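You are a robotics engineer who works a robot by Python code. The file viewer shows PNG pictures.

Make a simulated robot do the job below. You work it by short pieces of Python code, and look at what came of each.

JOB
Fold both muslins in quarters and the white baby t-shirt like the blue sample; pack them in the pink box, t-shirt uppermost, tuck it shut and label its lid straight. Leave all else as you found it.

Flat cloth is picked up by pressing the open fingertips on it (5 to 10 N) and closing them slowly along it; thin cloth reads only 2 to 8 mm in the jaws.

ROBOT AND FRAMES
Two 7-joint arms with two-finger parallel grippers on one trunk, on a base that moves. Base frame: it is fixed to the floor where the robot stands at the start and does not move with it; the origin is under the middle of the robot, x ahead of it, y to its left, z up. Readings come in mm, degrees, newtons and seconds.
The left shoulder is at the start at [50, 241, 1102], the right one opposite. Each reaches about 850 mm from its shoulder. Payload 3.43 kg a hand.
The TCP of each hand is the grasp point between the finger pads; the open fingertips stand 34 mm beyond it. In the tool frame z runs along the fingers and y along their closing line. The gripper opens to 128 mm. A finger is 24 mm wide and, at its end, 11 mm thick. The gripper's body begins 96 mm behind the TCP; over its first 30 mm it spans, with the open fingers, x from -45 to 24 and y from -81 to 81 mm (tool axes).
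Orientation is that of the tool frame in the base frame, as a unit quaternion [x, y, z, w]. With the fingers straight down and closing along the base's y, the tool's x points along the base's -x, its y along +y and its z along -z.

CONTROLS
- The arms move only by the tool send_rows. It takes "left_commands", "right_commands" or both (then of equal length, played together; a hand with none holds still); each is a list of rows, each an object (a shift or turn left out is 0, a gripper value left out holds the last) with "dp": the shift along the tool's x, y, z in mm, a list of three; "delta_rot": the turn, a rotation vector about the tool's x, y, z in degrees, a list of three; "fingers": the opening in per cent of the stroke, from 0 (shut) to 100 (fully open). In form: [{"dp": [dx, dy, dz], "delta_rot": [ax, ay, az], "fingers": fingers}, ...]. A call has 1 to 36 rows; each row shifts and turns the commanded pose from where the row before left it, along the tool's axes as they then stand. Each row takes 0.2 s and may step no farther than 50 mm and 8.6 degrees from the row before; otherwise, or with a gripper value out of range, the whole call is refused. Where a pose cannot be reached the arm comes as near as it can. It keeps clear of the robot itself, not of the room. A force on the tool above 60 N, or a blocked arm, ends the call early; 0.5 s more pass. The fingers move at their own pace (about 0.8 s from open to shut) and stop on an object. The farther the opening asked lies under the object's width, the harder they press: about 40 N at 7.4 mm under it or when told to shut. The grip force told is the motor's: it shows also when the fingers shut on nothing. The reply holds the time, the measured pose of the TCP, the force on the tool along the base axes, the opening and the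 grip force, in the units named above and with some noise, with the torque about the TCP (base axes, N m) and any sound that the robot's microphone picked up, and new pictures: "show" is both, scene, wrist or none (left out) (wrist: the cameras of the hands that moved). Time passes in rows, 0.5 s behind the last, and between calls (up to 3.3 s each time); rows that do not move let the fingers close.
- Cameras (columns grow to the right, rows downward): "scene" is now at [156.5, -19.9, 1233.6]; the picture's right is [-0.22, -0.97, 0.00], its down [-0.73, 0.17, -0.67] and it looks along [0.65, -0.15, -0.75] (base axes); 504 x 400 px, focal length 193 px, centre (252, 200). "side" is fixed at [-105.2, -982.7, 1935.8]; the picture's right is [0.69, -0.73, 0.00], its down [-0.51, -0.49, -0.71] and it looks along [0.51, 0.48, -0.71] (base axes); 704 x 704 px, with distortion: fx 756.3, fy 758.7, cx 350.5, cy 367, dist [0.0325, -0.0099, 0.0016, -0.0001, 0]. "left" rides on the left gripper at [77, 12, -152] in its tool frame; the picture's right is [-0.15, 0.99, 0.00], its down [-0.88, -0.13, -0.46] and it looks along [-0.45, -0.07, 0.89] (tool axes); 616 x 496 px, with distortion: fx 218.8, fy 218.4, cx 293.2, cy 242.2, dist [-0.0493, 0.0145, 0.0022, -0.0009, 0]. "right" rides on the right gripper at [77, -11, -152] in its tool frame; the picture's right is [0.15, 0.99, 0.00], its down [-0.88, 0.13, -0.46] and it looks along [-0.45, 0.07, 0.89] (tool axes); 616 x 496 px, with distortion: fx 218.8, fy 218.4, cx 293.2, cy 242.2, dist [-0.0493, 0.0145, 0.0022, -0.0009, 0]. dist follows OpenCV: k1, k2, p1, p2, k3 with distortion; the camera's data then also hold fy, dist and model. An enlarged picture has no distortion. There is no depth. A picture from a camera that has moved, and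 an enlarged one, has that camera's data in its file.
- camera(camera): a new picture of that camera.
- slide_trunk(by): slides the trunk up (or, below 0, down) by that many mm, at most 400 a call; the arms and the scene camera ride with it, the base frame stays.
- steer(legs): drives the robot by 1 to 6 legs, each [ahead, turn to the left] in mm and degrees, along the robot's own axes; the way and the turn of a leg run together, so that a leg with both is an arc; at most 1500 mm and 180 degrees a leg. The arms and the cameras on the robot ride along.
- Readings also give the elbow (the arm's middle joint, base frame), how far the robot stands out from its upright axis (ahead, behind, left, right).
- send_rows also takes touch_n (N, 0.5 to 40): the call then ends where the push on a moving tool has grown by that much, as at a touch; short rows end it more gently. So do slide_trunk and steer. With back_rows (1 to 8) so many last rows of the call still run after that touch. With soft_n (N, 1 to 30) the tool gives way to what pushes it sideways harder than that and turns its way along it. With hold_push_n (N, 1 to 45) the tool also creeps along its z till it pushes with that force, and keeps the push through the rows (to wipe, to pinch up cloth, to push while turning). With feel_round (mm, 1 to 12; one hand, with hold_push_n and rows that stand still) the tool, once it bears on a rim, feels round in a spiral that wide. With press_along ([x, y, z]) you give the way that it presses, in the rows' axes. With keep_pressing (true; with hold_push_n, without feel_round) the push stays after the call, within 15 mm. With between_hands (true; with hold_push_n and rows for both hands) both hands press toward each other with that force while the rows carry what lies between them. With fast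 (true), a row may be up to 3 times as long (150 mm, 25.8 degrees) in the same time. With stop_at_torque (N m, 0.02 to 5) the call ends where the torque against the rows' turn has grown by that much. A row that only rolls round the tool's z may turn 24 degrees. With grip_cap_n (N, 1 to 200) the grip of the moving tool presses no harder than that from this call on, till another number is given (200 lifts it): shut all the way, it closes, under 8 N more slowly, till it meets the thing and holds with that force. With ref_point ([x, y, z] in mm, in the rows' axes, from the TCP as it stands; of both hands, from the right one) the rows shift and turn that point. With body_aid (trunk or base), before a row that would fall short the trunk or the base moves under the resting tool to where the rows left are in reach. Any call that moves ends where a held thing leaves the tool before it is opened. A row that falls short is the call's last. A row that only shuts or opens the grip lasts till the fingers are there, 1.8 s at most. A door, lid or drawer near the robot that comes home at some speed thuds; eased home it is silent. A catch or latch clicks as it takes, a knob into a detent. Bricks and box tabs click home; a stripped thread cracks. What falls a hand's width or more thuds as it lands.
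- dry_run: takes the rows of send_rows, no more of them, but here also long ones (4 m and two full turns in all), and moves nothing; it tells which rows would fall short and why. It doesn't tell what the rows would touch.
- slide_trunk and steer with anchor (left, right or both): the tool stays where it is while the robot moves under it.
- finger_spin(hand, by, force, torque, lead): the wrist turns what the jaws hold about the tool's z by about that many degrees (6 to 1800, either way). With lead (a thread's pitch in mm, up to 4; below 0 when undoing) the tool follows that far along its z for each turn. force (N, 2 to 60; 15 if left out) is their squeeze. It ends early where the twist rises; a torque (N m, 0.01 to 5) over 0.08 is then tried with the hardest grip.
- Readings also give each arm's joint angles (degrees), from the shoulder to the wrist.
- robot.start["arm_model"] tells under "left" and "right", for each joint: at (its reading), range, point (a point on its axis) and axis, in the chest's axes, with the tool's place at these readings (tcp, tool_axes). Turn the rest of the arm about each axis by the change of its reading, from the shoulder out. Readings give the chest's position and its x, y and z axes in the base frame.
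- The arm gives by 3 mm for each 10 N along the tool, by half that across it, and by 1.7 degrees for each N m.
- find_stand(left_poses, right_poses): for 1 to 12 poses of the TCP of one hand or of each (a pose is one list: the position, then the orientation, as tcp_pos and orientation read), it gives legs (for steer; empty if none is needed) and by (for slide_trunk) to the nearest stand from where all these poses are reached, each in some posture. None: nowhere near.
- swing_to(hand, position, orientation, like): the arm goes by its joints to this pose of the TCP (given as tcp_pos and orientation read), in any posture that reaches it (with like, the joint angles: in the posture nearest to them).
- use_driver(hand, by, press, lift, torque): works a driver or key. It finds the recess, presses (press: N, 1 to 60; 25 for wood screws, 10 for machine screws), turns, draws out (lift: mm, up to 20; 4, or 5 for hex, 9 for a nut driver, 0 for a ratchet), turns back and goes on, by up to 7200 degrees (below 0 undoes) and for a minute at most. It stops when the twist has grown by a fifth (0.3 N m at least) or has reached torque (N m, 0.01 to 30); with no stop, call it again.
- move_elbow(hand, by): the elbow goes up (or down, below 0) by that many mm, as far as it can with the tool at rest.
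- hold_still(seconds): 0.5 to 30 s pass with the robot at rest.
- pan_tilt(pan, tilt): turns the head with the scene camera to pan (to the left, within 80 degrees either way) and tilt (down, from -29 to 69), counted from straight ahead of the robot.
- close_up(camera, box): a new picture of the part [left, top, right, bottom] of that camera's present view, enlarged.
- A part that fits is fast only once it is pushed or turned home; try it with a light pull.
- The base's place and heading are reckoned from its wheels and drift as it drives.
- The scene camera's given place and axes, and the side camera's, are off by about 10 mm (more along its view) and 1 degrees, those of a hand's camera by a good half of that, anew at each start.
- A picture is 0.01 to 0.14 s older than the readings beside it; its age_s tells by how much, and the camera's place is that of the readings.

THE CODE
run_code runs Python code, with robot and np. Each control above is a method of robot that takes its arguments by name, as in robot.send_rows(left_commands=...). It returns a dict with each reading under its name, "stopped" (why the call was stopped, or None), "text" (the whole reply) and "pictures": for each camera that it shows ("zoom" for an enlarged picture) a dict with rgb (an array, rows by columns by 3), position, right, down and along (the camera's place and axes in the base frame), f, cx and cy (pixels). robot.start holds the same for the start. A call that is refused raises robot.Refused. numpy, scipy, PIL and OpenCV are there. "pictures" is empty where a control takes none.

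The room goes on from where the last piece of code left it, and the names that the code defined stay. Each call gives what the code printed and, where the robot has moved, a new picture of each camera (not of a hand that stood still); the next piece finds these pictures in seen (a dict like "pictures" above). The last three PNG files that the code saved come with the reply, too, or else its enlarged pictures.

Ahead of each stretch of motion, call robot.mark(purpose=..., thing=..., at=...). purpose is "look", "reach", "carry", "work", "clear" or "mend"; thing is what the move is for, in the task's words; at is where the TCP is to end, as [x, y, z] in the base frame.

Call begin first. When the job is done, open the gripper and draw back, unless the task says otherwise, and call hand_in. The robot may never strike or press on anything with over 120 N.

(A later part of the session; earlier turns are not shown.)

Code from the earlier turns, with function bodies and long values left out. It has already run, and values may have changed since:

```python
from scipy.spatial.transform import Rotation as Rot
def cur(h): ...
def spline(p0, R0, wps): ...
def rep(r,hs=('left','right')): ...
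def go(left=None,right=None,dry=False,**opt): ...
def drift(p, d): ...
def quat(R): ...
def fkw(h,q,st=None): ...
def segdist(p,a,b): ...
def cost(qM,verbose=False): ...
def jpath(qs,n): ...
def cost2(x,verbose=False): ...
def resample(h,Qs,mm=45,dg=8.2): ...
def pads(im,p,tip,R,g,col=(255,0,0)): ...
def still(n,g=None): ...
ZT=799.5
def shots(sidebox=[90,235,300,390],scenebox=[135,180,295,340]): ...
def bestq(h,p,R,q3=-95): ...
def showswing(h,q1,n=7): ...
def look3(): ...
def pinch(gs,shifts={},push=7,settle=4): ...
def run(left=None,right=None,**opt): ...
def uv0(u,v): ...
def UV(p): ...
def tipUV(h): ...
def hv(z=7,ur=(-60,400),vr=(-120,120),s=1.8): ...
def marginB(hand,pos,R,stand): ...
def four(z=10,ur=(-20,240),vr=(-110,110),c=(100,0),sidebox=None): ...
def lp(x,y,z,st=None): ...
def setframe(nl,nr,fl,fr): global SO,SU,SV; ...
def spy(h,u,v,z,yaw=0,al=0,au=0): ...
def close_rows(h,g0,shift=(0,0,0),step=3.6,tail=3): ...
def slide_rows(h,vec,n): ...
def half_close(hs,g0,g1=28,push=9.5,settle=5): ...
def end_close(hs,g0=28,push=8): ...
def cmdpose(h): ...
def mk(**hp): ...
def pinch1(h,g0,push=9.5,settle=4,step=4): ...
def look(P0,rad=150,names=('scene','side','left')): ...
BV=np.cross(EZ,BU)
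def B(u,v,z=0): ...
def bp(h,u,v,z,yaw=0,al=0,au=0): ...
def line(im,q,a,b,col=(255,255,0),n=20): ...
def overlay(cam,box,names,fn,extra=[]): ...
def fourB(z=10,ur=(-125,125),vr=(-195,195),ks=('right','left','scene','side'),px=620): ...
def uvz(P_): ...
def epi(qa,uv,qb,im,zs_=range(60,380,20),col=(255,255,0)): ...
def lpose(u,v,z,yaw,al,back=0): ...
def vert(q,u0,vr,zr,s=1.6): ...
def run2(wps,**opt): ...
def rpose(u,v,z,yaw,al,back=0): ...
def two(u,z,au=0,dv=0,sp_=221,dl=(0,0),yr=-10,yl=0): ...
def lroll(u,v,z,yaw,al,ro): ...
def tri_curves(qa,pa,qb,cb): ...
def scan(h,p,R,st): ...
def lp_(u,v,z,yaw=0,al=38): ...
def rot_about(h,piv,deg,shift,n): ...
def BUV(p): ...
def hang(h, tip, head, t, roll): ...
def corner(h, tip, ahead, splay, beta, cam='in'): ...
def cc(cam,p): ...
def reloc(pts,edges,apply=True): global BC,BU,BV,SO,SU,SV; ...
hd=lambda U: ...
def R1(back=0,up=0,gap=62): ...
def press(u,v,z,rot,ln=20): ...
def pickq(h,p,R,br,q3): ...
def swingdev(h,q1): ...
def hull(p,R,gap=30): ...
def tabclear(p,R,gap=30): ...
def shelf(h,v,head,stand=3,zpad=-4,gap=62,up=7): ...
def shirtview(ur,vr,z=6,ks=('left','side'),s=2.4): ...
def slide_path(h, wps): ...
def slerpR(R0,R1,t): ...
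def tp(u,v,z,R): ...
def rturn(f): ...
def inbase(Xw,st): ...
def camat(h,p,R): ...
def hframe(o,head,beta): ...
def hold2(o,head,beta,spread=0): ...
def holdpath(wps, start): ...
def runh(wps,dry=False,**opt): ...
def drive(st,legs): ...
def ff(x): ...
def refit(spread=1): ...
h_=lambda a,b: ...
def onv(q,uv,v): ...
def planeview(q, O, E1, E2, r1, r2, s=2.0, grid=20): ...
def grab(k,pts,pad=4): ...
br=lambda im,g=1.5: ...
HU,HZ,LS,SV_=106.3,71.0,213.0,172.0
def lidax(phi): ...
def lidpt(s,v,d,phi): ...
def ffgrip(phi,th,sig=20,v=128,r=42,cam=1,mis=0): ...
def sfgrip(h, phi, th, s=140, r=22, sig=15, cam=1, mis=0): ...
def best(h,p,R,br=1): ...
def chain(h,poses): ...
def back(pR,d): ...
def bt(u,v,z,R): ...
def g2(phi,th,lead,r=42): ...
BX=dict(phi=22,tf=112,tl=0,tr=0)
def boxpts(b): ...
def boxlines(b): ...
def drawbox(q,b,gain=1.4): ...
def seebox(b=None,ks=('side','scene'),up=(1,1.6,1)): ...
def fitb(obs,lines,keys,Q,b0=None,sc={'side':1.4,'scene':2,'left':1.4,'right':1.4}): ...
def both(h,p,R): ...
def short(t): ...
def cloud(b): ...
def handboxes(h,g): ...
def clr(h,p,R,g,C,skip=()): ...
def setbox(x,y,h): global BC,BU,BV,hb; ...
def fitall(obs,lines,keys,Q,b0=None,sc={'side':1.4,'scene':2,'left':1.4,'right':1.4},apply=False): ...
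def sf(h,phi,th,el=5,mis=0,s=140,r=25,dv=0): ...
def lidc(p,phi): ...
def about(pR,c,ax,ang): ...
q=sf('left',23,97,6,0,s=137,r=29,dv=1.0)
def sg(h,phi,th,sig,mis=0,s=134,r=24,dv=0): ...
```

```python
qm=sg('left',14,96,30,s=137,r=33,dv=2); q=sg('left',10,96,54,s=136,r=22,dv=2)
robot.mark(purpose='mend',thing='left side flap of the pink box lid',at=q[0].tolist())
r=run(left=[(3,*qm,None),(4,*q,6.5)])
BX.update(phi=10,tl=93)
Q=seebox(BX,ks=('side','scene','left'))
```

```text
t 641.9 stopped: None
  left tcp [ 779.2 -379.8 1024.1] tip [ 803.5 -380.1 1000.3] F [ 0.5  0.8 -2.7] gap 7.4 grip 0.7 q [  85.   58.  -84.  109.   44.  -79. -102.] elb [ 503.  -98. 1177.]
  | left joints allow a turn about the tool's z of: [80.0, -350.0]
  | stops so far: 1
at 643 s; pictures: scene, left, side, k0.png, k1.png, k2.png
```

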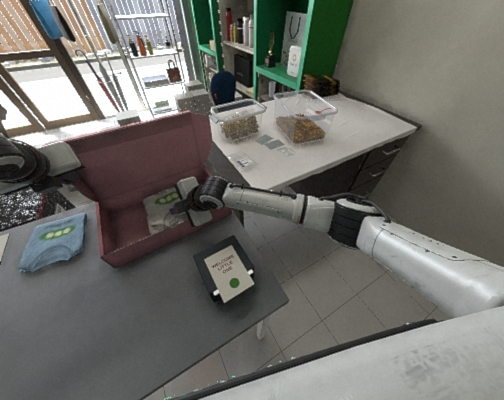

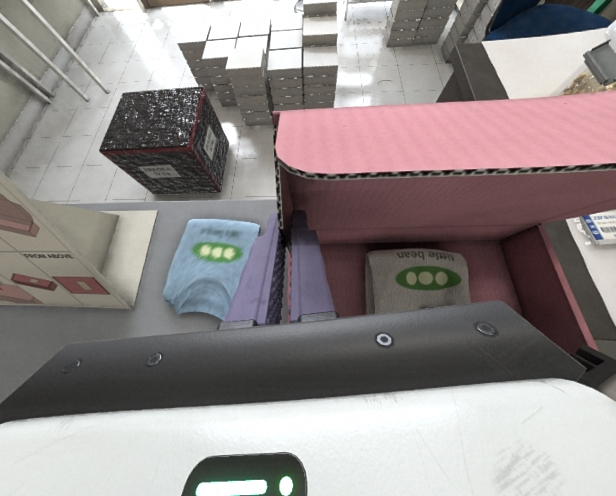

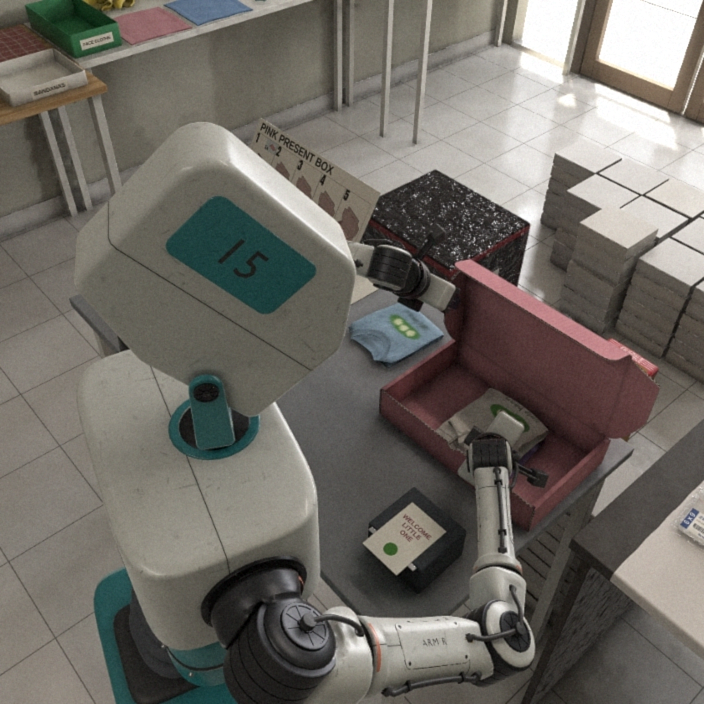

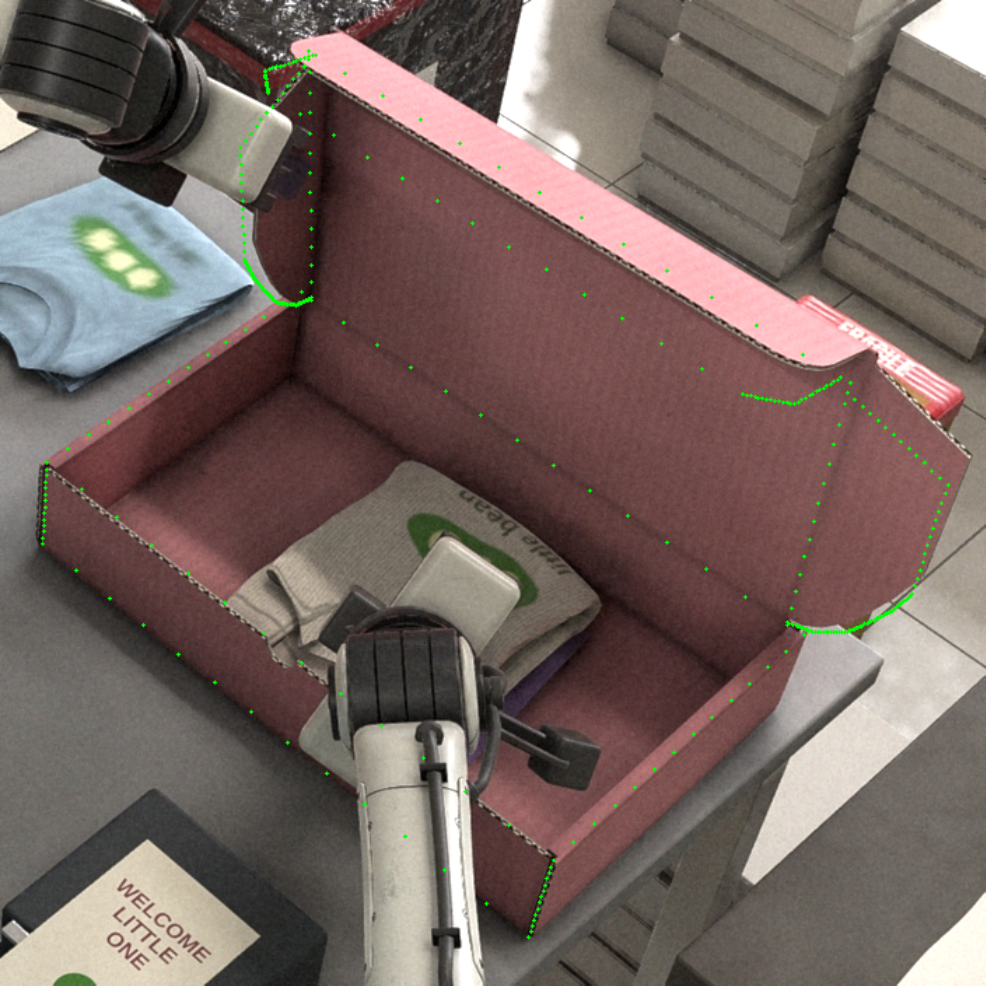

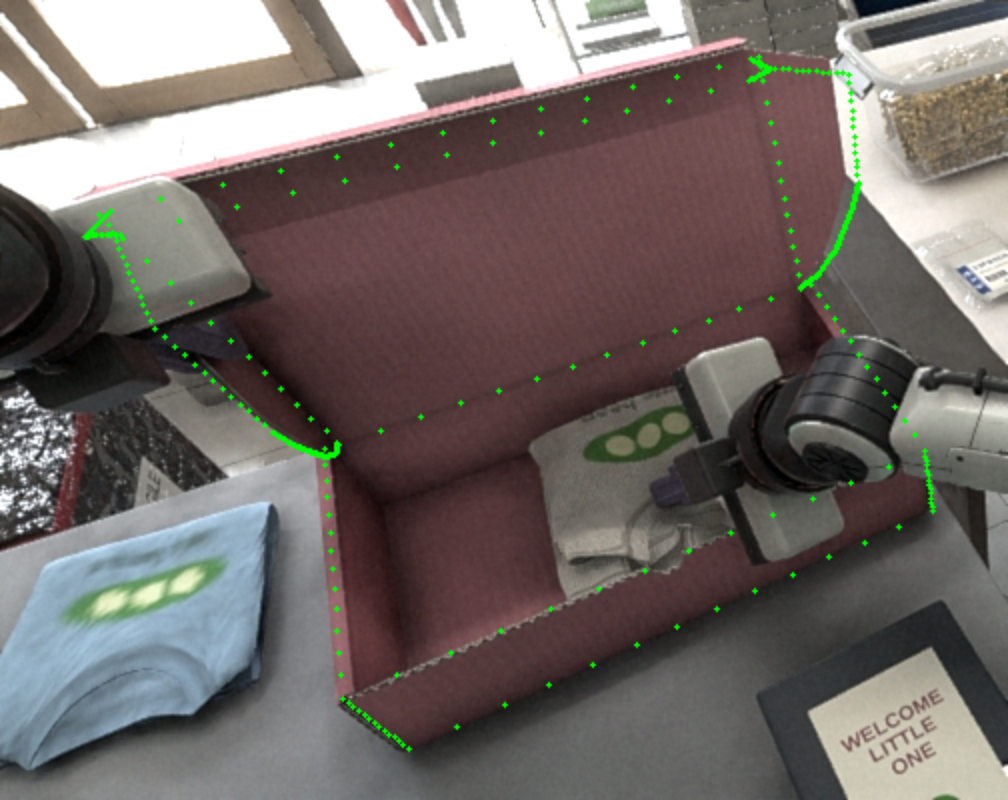

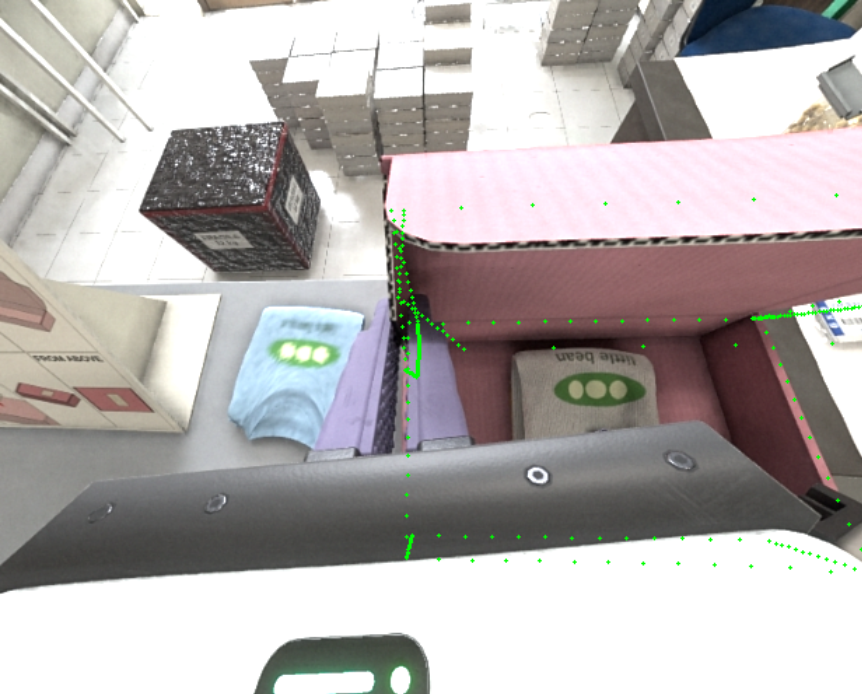

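```python
fitall([('side','rimFR',(555,856)),('side','botFR',(530,936)),('side','rimFL',(45,463)),('side','f0L',(339,33)),('side','f0R',(868,349)),('side','topR',(971,457)),('side','lowL',(253,243)),
 ('scene','rimFL',(343,698)),('scene','topR',(831,57)),('left','f0L',(391,157))],[('side','f2L','f2R',(320,72)),('side','f2L','f2R',(780,361))],['phi','tl','tf'],Q,dict(BX,phi=4),apply=True)
p,R=cur('left'); print(lidc(p+34*R[:,2],BX['phi']),lidc(p,BX['phi']), np.degrees(np.arcsin(R[:,1]@BV)))
H0=B(HU,0,HZ); f0=BX['phi']
for f in (26,40,52,56):
    q=about((p,R),H0,BV,-(f-f0)); print(f,BUV(q[0]),q[1][:,2].round(2),clr('left',*q,3,cloud(dict(BX,phi=f)),skip=('sl',))[:2],hull(*q)[:,2].min()-ZT)
```

```text
box [ 728.2 -545.1   -4.5] was [ 727.4 -546.6   -5. ] {'phi': 3.8, 'tl': 93.6, 'tf': 67.4} [-1.  1. -0. -2. -0. -1.  1. -2. -1. -3. -0. -2.  1. -2. -2.  1.  1.  1.
  7.  4. -3.  3.]
[132.4 170.5  35.5] [157.8 168.8  58.1] -84.19801836521698
26 [-15.1 168.8 187.4] [ 0.9 -0.  -0.4] [(25.5, 'f+', 'lid'), (26.9, 'f-', 'lid')] 161.73901254044802
40 [-39.6 168.8 154.5] [ 1.  -0.  -0.1] [(25.5, 'f+', 'lid'), (26.9, 'f-', 'lid')] 117.51592260897951
52 [-53.8 168.8 122.4] [ 1.  -0.   0.1] [(25.5, 'f+', 'lid'), (26.9, 'f-', 'lid')] 57.6026714404627
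56 [-57.  168.8 111.1] [ 1.  -0.   0.1] [(19.3, 'f-b', 'wall'), (21.1, 'f+b', 'wall')] 30.294494902362203
at 643 s; pictures: none, as the robot has not moved
```

```python
c=p+20*R[:,2]; q=about((p,R),c,BV,9)
robot.mark(purpose='work',thing='left side flap of the pink box lid',at=q[0].tolist())
r=run(left=[(2,*q,None),(1,*q,1.3),(2,*q,1.3)])
Q=seebox(BX,ks=('side','left'))
```

```text
t 644.6 stopped: None
  left tcp [ 780.8 -381.2 1026.6] tip [ 801.2 -381.2  999.4] F [ 0.  -2.3  0.2] gap 2.3 grip 40.0 q [  87.   55.  -82.  101.   55.  -82. -110.] elb [ 512. -111. 1185.]
  | left joints allow a turn about the tool's z of: [70.0, -360.0]
  | stops so far: 1
at 645 s; pictures: scene, left, side, k0.png, k1.png
```

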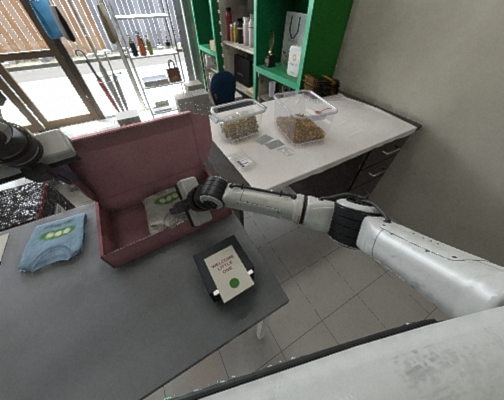

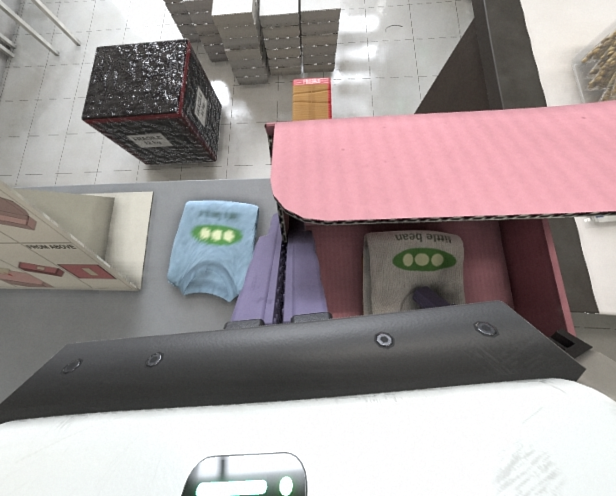

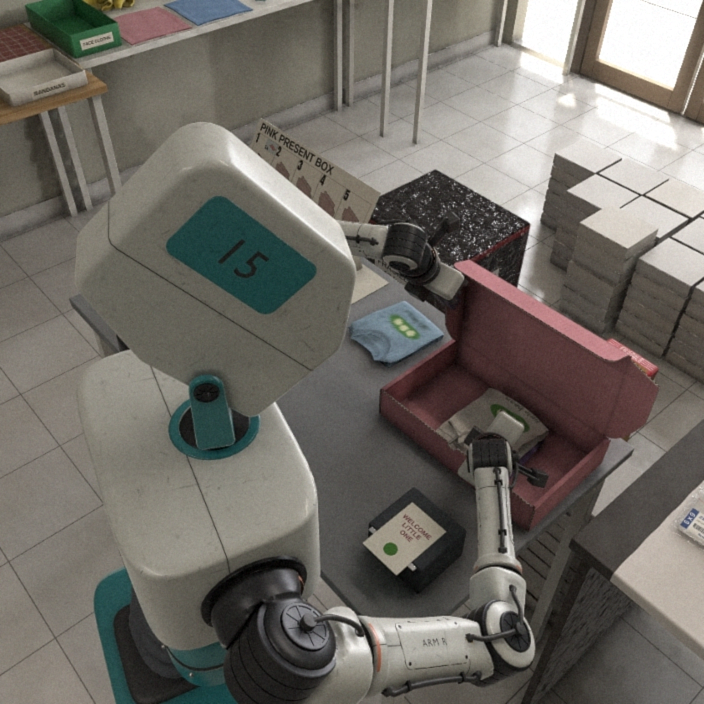

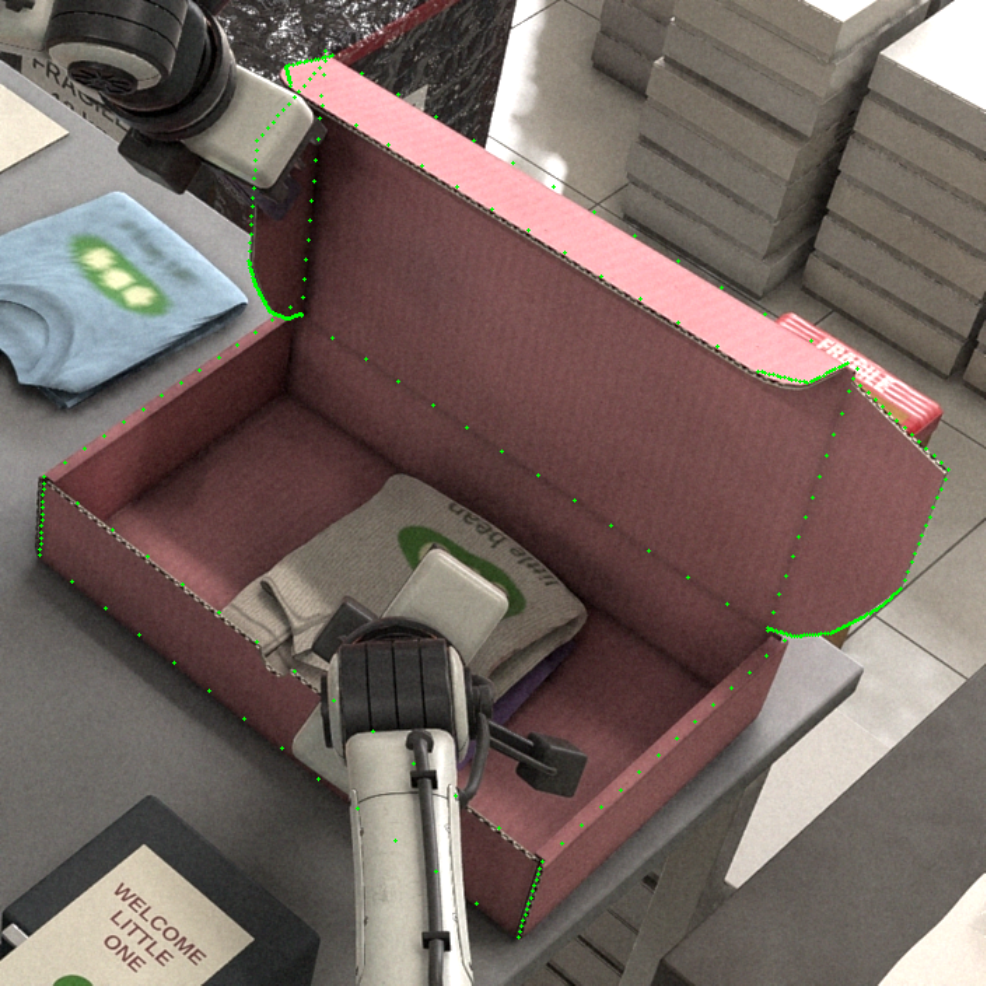

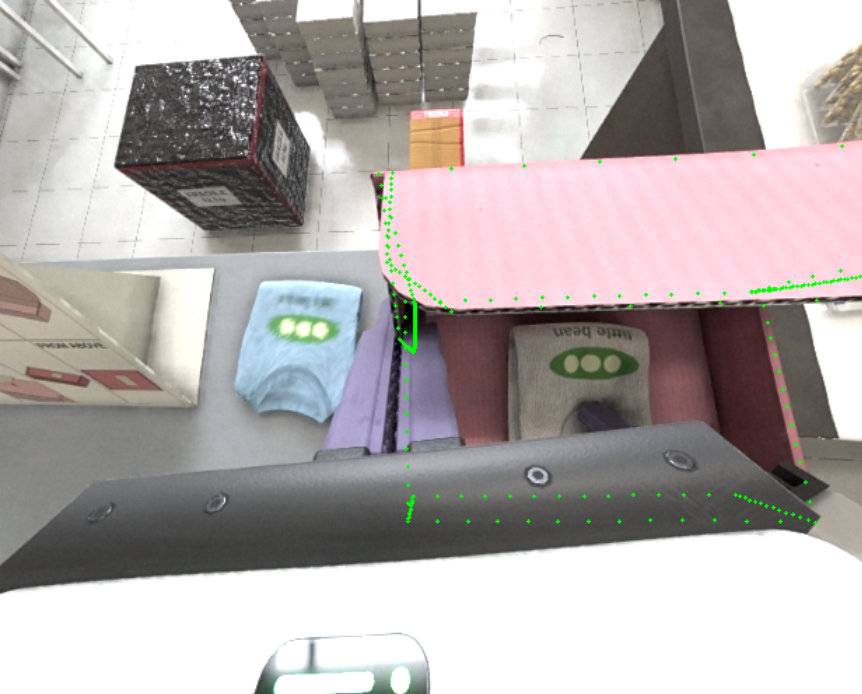

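```python
p,R=cur('left'); f0=4.2; H0=B(HU,0,HZ); GL=(p,R,f0)
lid=lambda G,f:about(G[:2],H0,BV,-(f-G[2]))
W=[(2,*lid(GL,11),0),(2,*lid(GL,19),0),(2,*lid(GL,26),0)]
robot.mark(purpose='work',thing='lid of the pink box',at=W[-1][1].tolist())
r=run(left=W,grip_cap_n=10)
BX.update(phi=26,tl=96)
Q=seebox(BX,ks=('side','scene','left'))
```

```text
t 646.8 stopped: None
  left tcp [ 728.5 -377.1  991.9] tip [ 757.8 -377.7  974.6] F [ 0.7 -3.   3.1] gap 2.8 grip 12.1 q [ 75.  62. -90. 125.  17. -82. -84.] elb [ 486.  -78. 1150.]
  | left joints allow a turn about the tool's z of: [110.0, -340.0]
  | stops so far: 1
at 648 s; pictures: scene, left, side, k0.png, k1.png, k2.png
```

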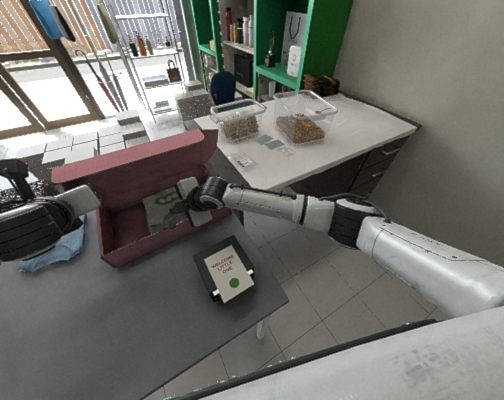

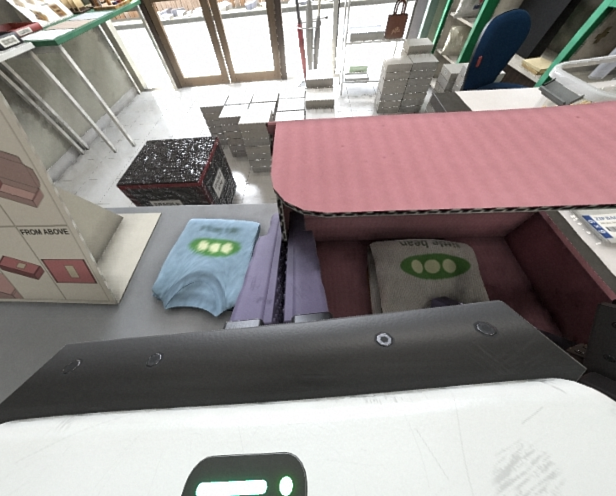

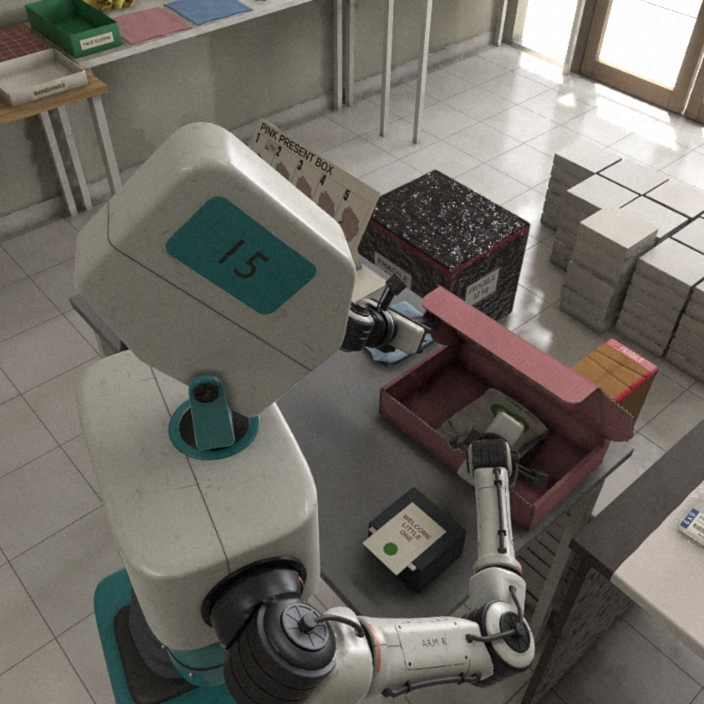

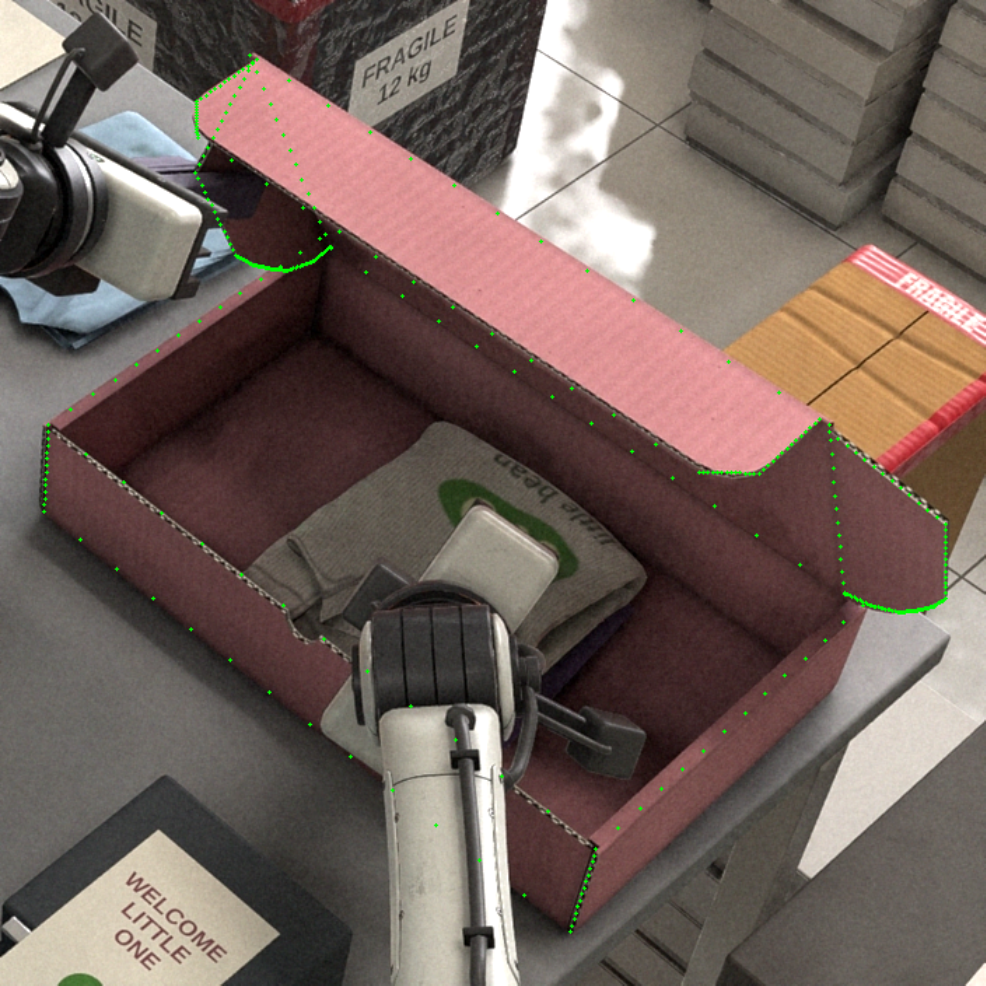

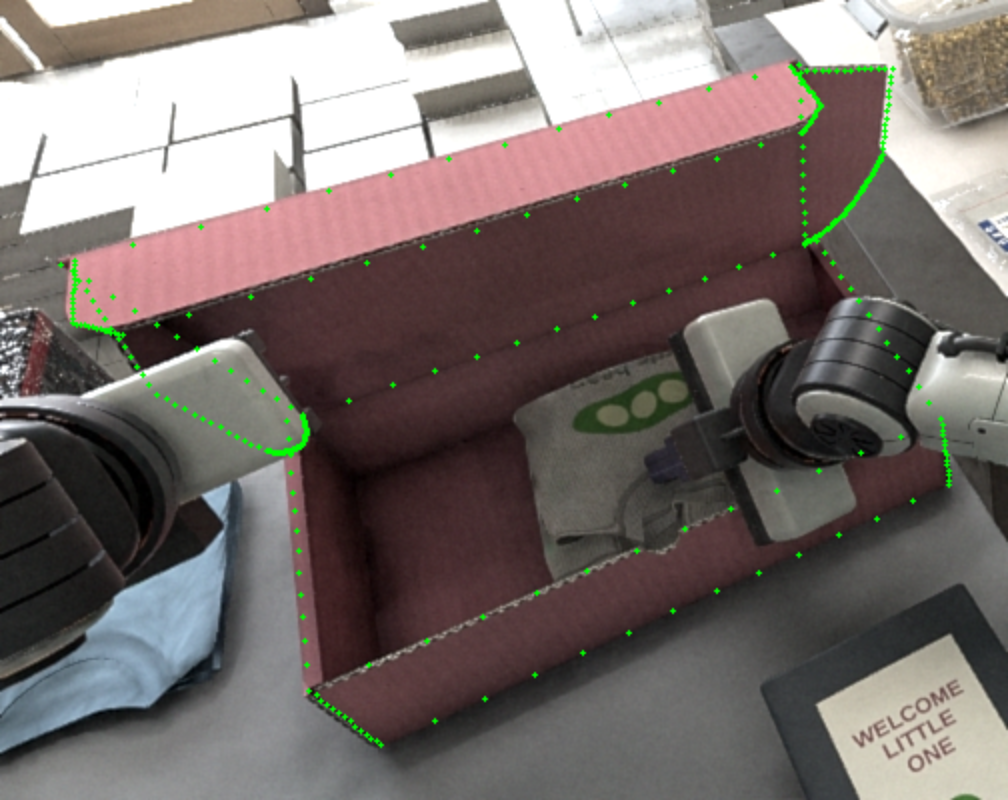

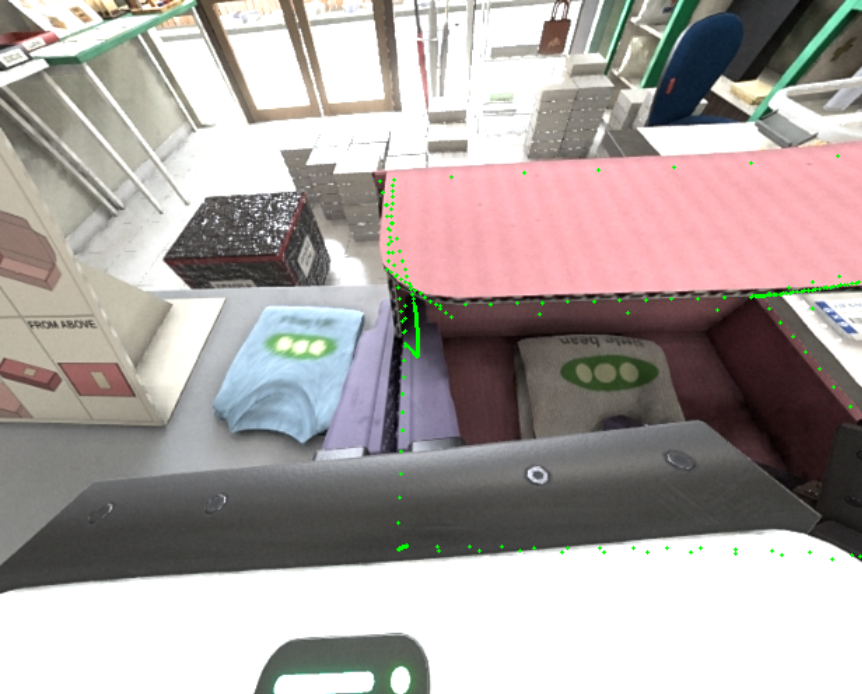

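```python
pR,RR=cur('right'); print(BUV(pR+34*RR[:,2]))
for sig in (25,35,45):
  for m in (30,38):
    g0=sg('right',26,m,sig,s=138,r=25); pre=back(g0,58)
    w1=bt(-35,-55,115,slerpR(RR,pre[1],0.2)); w2=bt(-40,-190,175,slerpR(RR,pre[1],0.7))
    P=[w1,w2,pre,g0,sg('right',26,50,sig,5,s=138,r=25),sg('right',26,70,sig+3,6,s=138,r=25),sg('right',26,97,sig+5,6,s=138,r=25),sg('right',40,97,max(sig+5,45),6,s=138,r=25),sg('right',54,97,56,6,s=138,r=25)]
    print(sig,m,round(np.degrees(Rot.from_matrix(RR.T@pre[1]).magnitude())),both('right',*pre),short(chain('right',P)))
```

```text
[ -9.2 -16.8  25.6]
25 30 148 m46 [55, 24, -36, 52, 118, -62, 78] | m49 [73, 33, -85, 52, -12, 50, -120] every row is in reach
25 38 143 m49 [46, 27, -34, 67, 115, -50, 87] | m60 [61, 38, -70, 67, -25, 37, -112] every row is in reach
35 30 147 m52 [58, 29, -44, 64, 109, -55, 96] | m60 [78, 37, -86, 64, -29, 40, -101] every row is in reach
35 38 141 m57 [53, 34, -46, 76, 105, -42, 107] | m64 [72, 42, -81, 76, -39, 28, -90] every row is in reach
45 30 147 m57 [70, 35, -63, 72, 106, -48, 112] | m60 [80, 38, -82, 72, -57, 39, -74] every row is in reach
45 38 141 m48 [78, 41, -82, 82, 111, -30, 124] | m62 [78, 41, -82, 82, -69, 30, -56] every row is in reach
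at 649 s; pictures: scene, side
```

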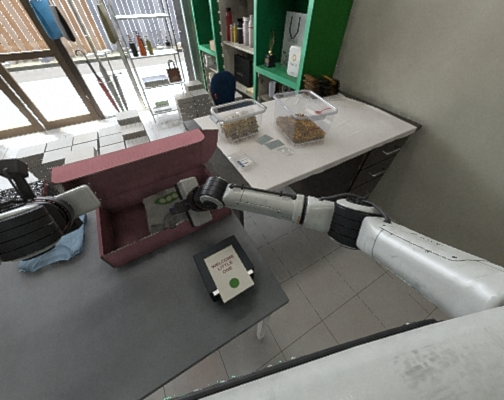

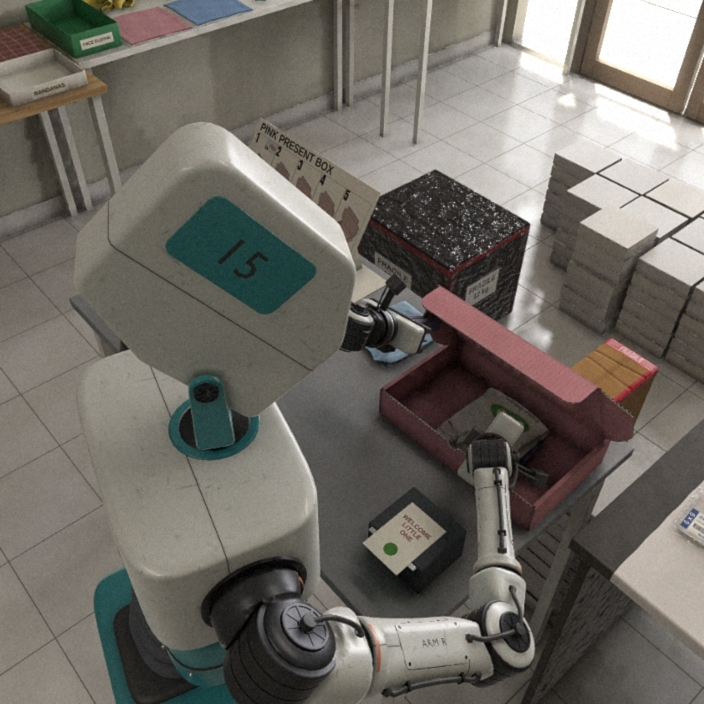

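```python
g0=sg('right',26,33,40,s=138,r=25); pre=back(g0,60)
w1=bt(-32,-48,105,slerpR(RR,pre[1],0.17)); w2=bt(-42,-170,165,slerpR(RR,pre[1],0.66))
WR=[(4,*w1,None),(9,*w2,86),(7,*pre,86),(4,*g0,86)]
C=cloud(BX)
for k,(p,R,g) in enumerate(spline(*cur('right'),WR)): print(k,BUV(p+34*R[:,2]),clr('right',p,R,0 if k<4 else 86,C)[:2],round(hull(p,R)[:,2].min()-ZT))
go(right=WR,dry=True);
```

```text
0 [-16.3 -23.3  49.5] [(28.4, 'f+b', 'wall'), (29.4, 'body', 'wall')] 28
1 [-22.9 -30.7  72.1] [(32.0, 'body', 'ff'), (37.2, 'f+b', 'wall')] 51
2 [-28.3 -39.   91.2] [(24.4, 'body', 'ff'), (45.5, 'f+b', 'wall')] 70
3 [-32. -48. 105.] [(21.1, 'body', 'ff'), (45.8, 'cam', 'ff')] 84
4 [-34.4 -58.5 114.7] [(20.4, 'f+b', 'wall'), (27.7, 'f+', 'wall')] 92
5 [-36.5 -71.  122.9] [(27.4, 'f+b', 'wall'), (34.4, 'f+', 'wall')] 100
6 [-38.3 -85.  130. ] [(34.7, 'f+b', 'wall'), (39.9, 'f-b', 'ff')] 106
7 [-39.9 -99.9 136.3] [(42.5, 'f+b', 'wall'), (42.5, 'f-b', 'ff')] 112
8 [ -41.1 -115.2  142. ] [(37.3, 'f+', 'wall'), (45.8, 'f-b', 'ff')] 118
9 [ -41.9 -130.4  147.4] [(37.4, 'f+', 'wall'), (49.5, 'f-b', 'ff')] 124
10 [ -42.4 -144.9  152.8] [(46.4, 'f+', 'wall'), (53.9, 'f-b', 'ff')] 131
11 [ -42.4 -158.3  158.6] [(58.8, 'f-b', 'ff'), (59.8, 'f-', 'ff')] 138
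12 [ -42. -170.  165.] [(61.6, 'f-', 'ff'), (62.6, 'f-b', 'ff')] 147
13 [ -40.2 -181.4  172.6] [(58.8, 'f+', 'sr'), (60.8, 'f-', 'ff')] 156
14 [ -36.7 -193.6  181.4] [(46.9, 'f+', 'sr'), (59.1, 'f-', 'ff')] 167
15 [ -31.7 -205.5  190.5] [(36.7, 'f+', 'sr'), (56.9, 'f-', 'ff')] 179
16 [ -25.7 -216.3  199. ] [(29.8, 'f+', 'sr'), (56.2, 'f-', 'ff')] 186
17 [ -19.1 -224.8  206.1] [(24.6, 'f+', 'sr'), (57.0, 'f-', 'ff')] 191
18 [ -12.3 -230.2  211. ] [(21.2, 'f+', 'sr'), (59.7, 'f-', 'ff')] 193
19 [  -5.8 -231.5  212.8] [(17.6, 'f+', 'sr'), (59.9, 'f+b', 'sr')] 193
20 [   2.  -228.3  211. ] [(16.5, 'f+', 'sr'), (53.0, 'f+b', 'sr')] 191
21 [  11.6 -220.3  206.2] [(15.7, 'f+', 'sr'), (40.9, 'f+b', 'sr')] 186
22 [  22.3 -208.2  198.7] [(14.4, 'f+', 'sr'), (25.3, 'f+b', 'sr')] 179
23 [  33.6 -193.   189.1] [(11.1, 'f+', 'sr'), (11.8, 'f+b', 'sr')] 169
{'right_commands': (np.float64(26.3), np.float64(7.9), 24)}
every row is in reach
at 649 s; pictures: scene, side
```

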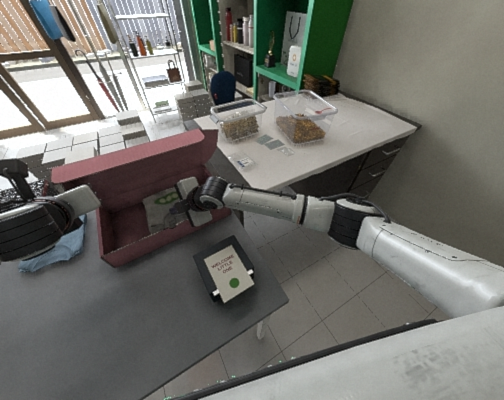

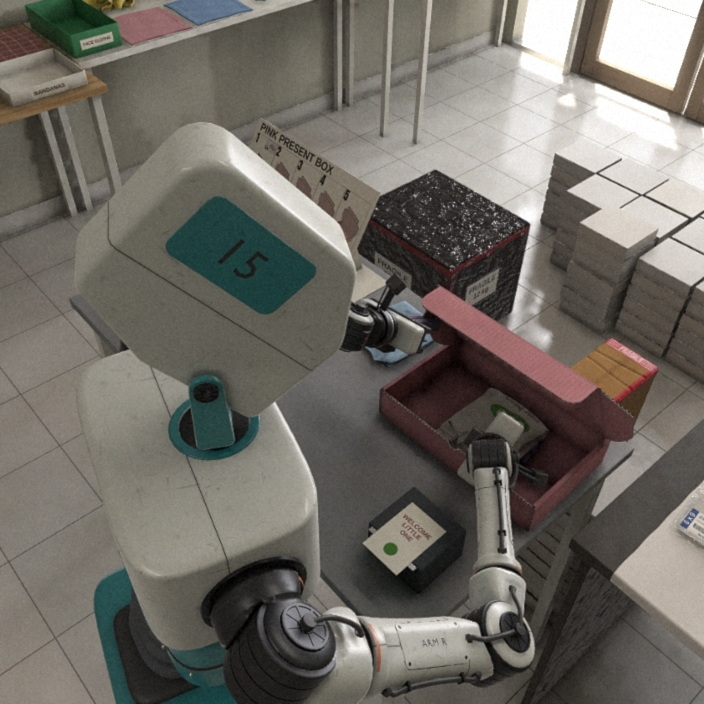

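```python
robot.mark(purpose='reach',thing='right side flap of the pink box lid',at=g0[0].tolist())
r=run(right=WR); rep(r,['left'])
Q=seebox(BX,ks=('side','scene','right'))
```

```text
t 654.6 stopped: None
  right tcp [ 722.9 -758.8  999.6] tip [ 746.8 -739.   985.8] F [ 0.6  0.3 -0.1] gap 85.6 grip 0.1 q [  98.   25. -126.   64.   20.   27. -123.] elb [ 284. -923. 1219.]
  | right joints allow a turn about the tool's z of: [310.0, -90.0]
  | stops so far: 1
t 654.6 stopped: None
  left tcp [ 728.5 -377.1  991.8] tip [ 757.8 -377.7  974.5] F [ 0.6 -2.5  3.5] gap 2.8 grip 12.1 q [ 75.  62. -90. 125.  17. -83. -84.] elb [ 486.  -78. 1149.]
  | right joints allow a turn about the tool's z of: [310.0, -90.0]
  | stops so far: 1
at 655 s; pictures: scene, right, side, k0.png, k1.png, k2.png
```

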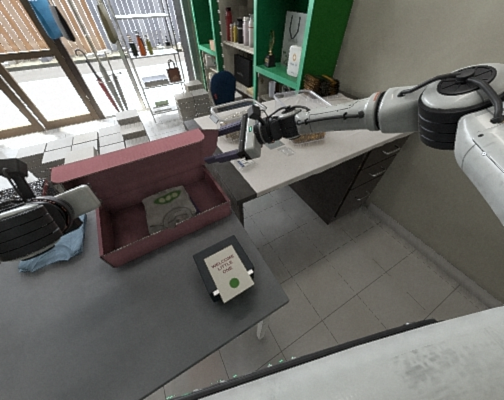

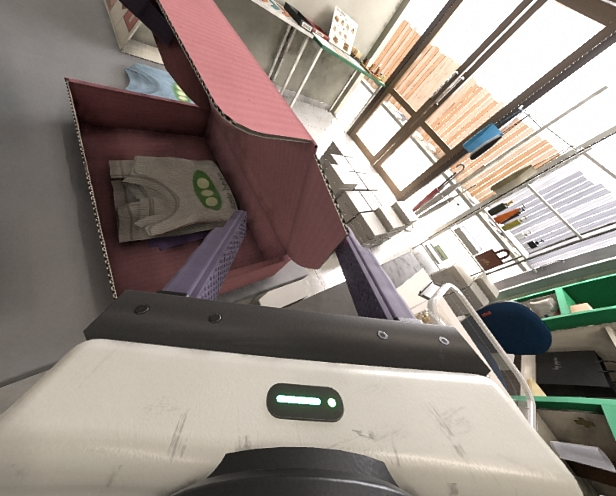

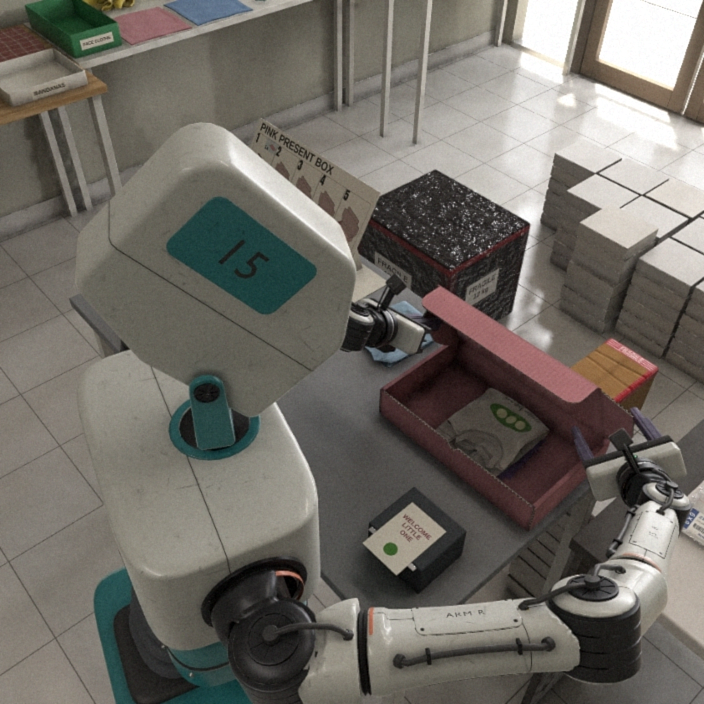

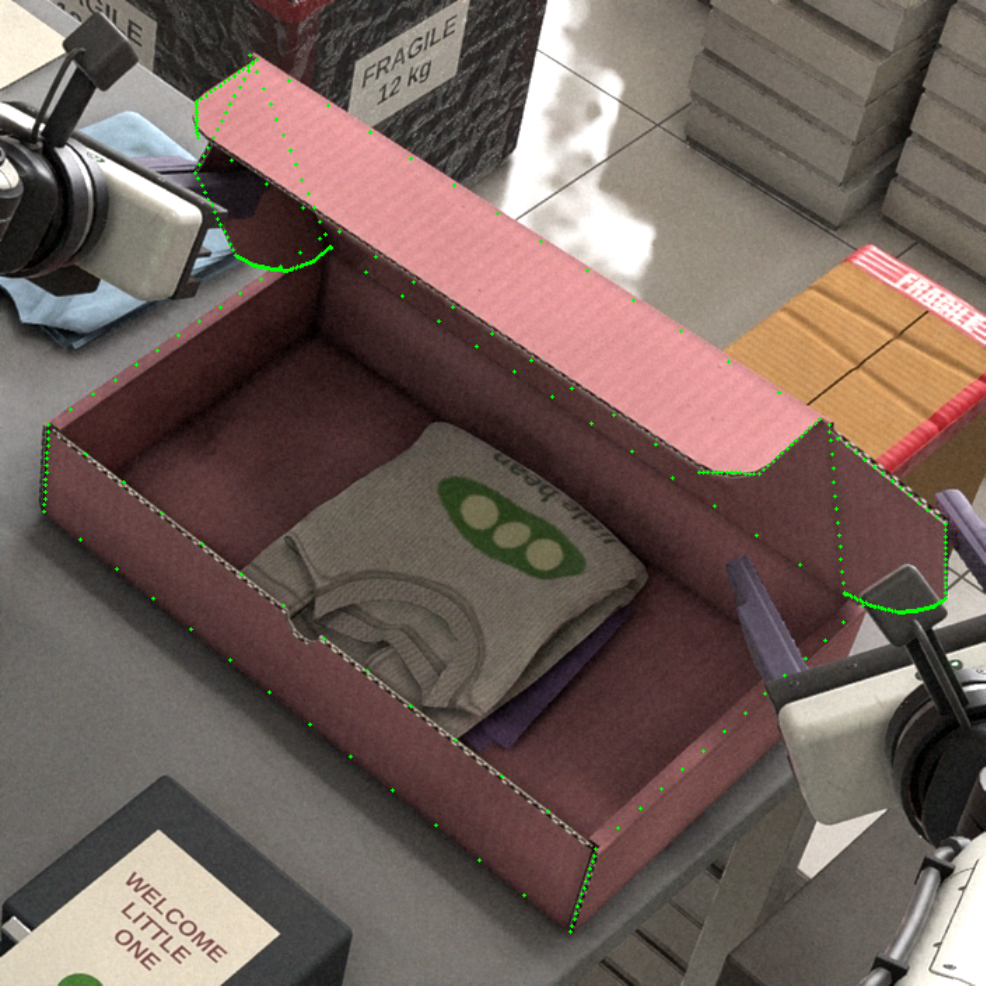

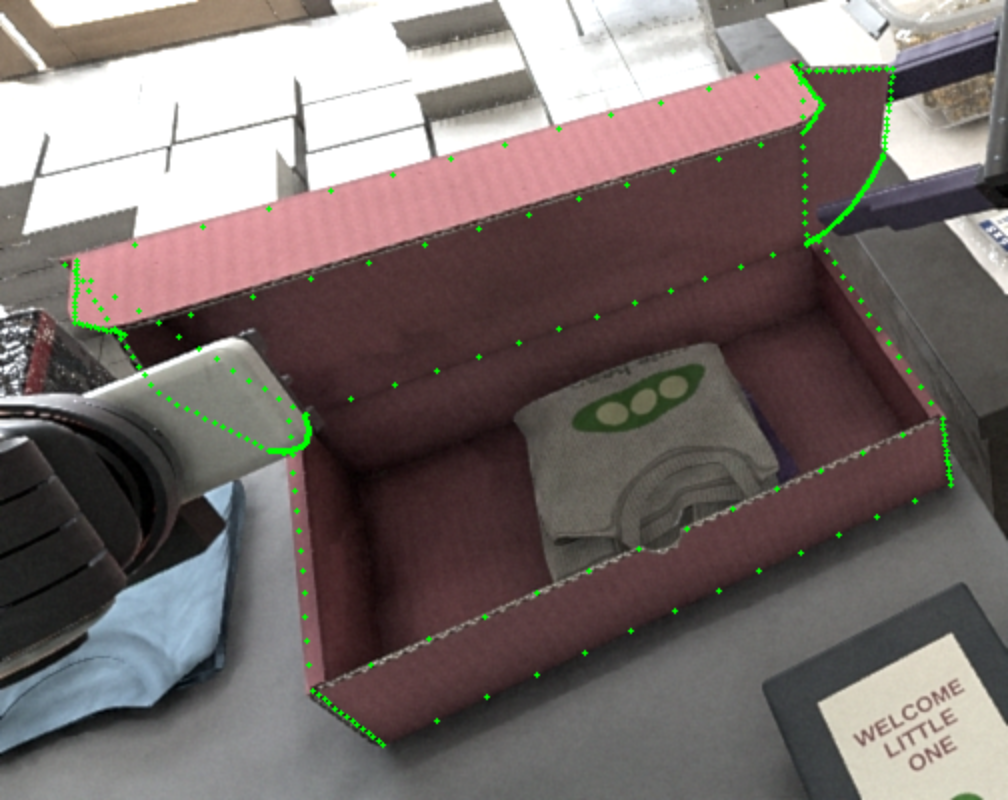

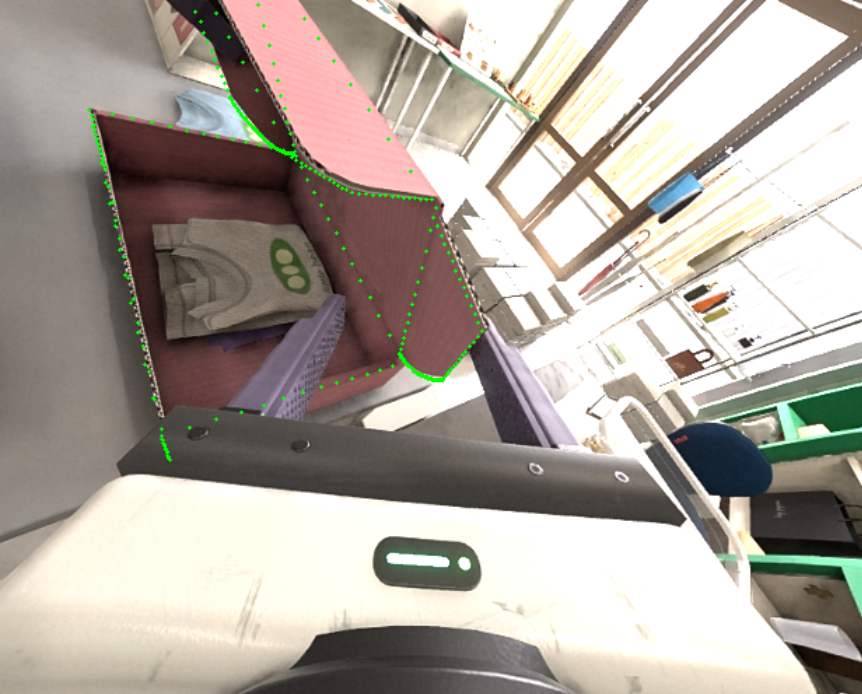

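```python
s_=lambda th,sig,mis=0: sg('right',26,th,sig,mis,s=138,r=25)
W=[(1,*s_(33,40),66),(1,*s_(34,40),48),(1,*s_(35,40),32),(1,*s_(36,40),20),(1,*s_(37,40,2),13),(2,*s_(41,41,4),8),(4,*s_(66,43,6),8),(5,*s_(97,47,6),8)]
C=cloud(BX)
print([clr('right',*w[1:3],w[3],C,skip=('sr',))[0] for w in W[-3:]])
robot.mark(purpose='work',thing='right side flap of the pink box lid',at=W[-1][1].tolist())
r=run(right=W); rep(r,['left'])
BX.update(tr=96)
Q=seebox(BX,ks=('side','scene','right'))
```

```text
[(17.3, 'f-', 'lid'), (16.8, 'f-', 'lid'), (12.9, 'f-', 'lid')]
t 658.3 stopped: None
  right tcp [ 707.6 -709.   995.3] tip [ 738.3 -716.6  982.9] F [ 1.3 -2.1 -2.9] gap 8.1 grip 2.4 q [  60.   15.  -72.   92.   -2.  -68. -103.] elb [ 284. -867. 1044.]
  | right joints allow a turn about the tool's z of: [150.0, -140.0]
  | stops so far: 1
t 658.3 stopped: None
  left tcp [ 728.6 -376.7  990.9] tip [ 757.7 -377.3  973.4] F [ 0.5 -1.1  3.3] gap 2.8 grip 12.5 q [ 75.  62. -90. 125.  18. -82. -84.] elb [ 486.  -77. 1150.]
  | right joints allow a turn about the tool's z of: [150.0, -140.0]
  | stops so far: 1
at 658 s; pictures: scene, right, side, k0.png, k1.png, k2.png
```

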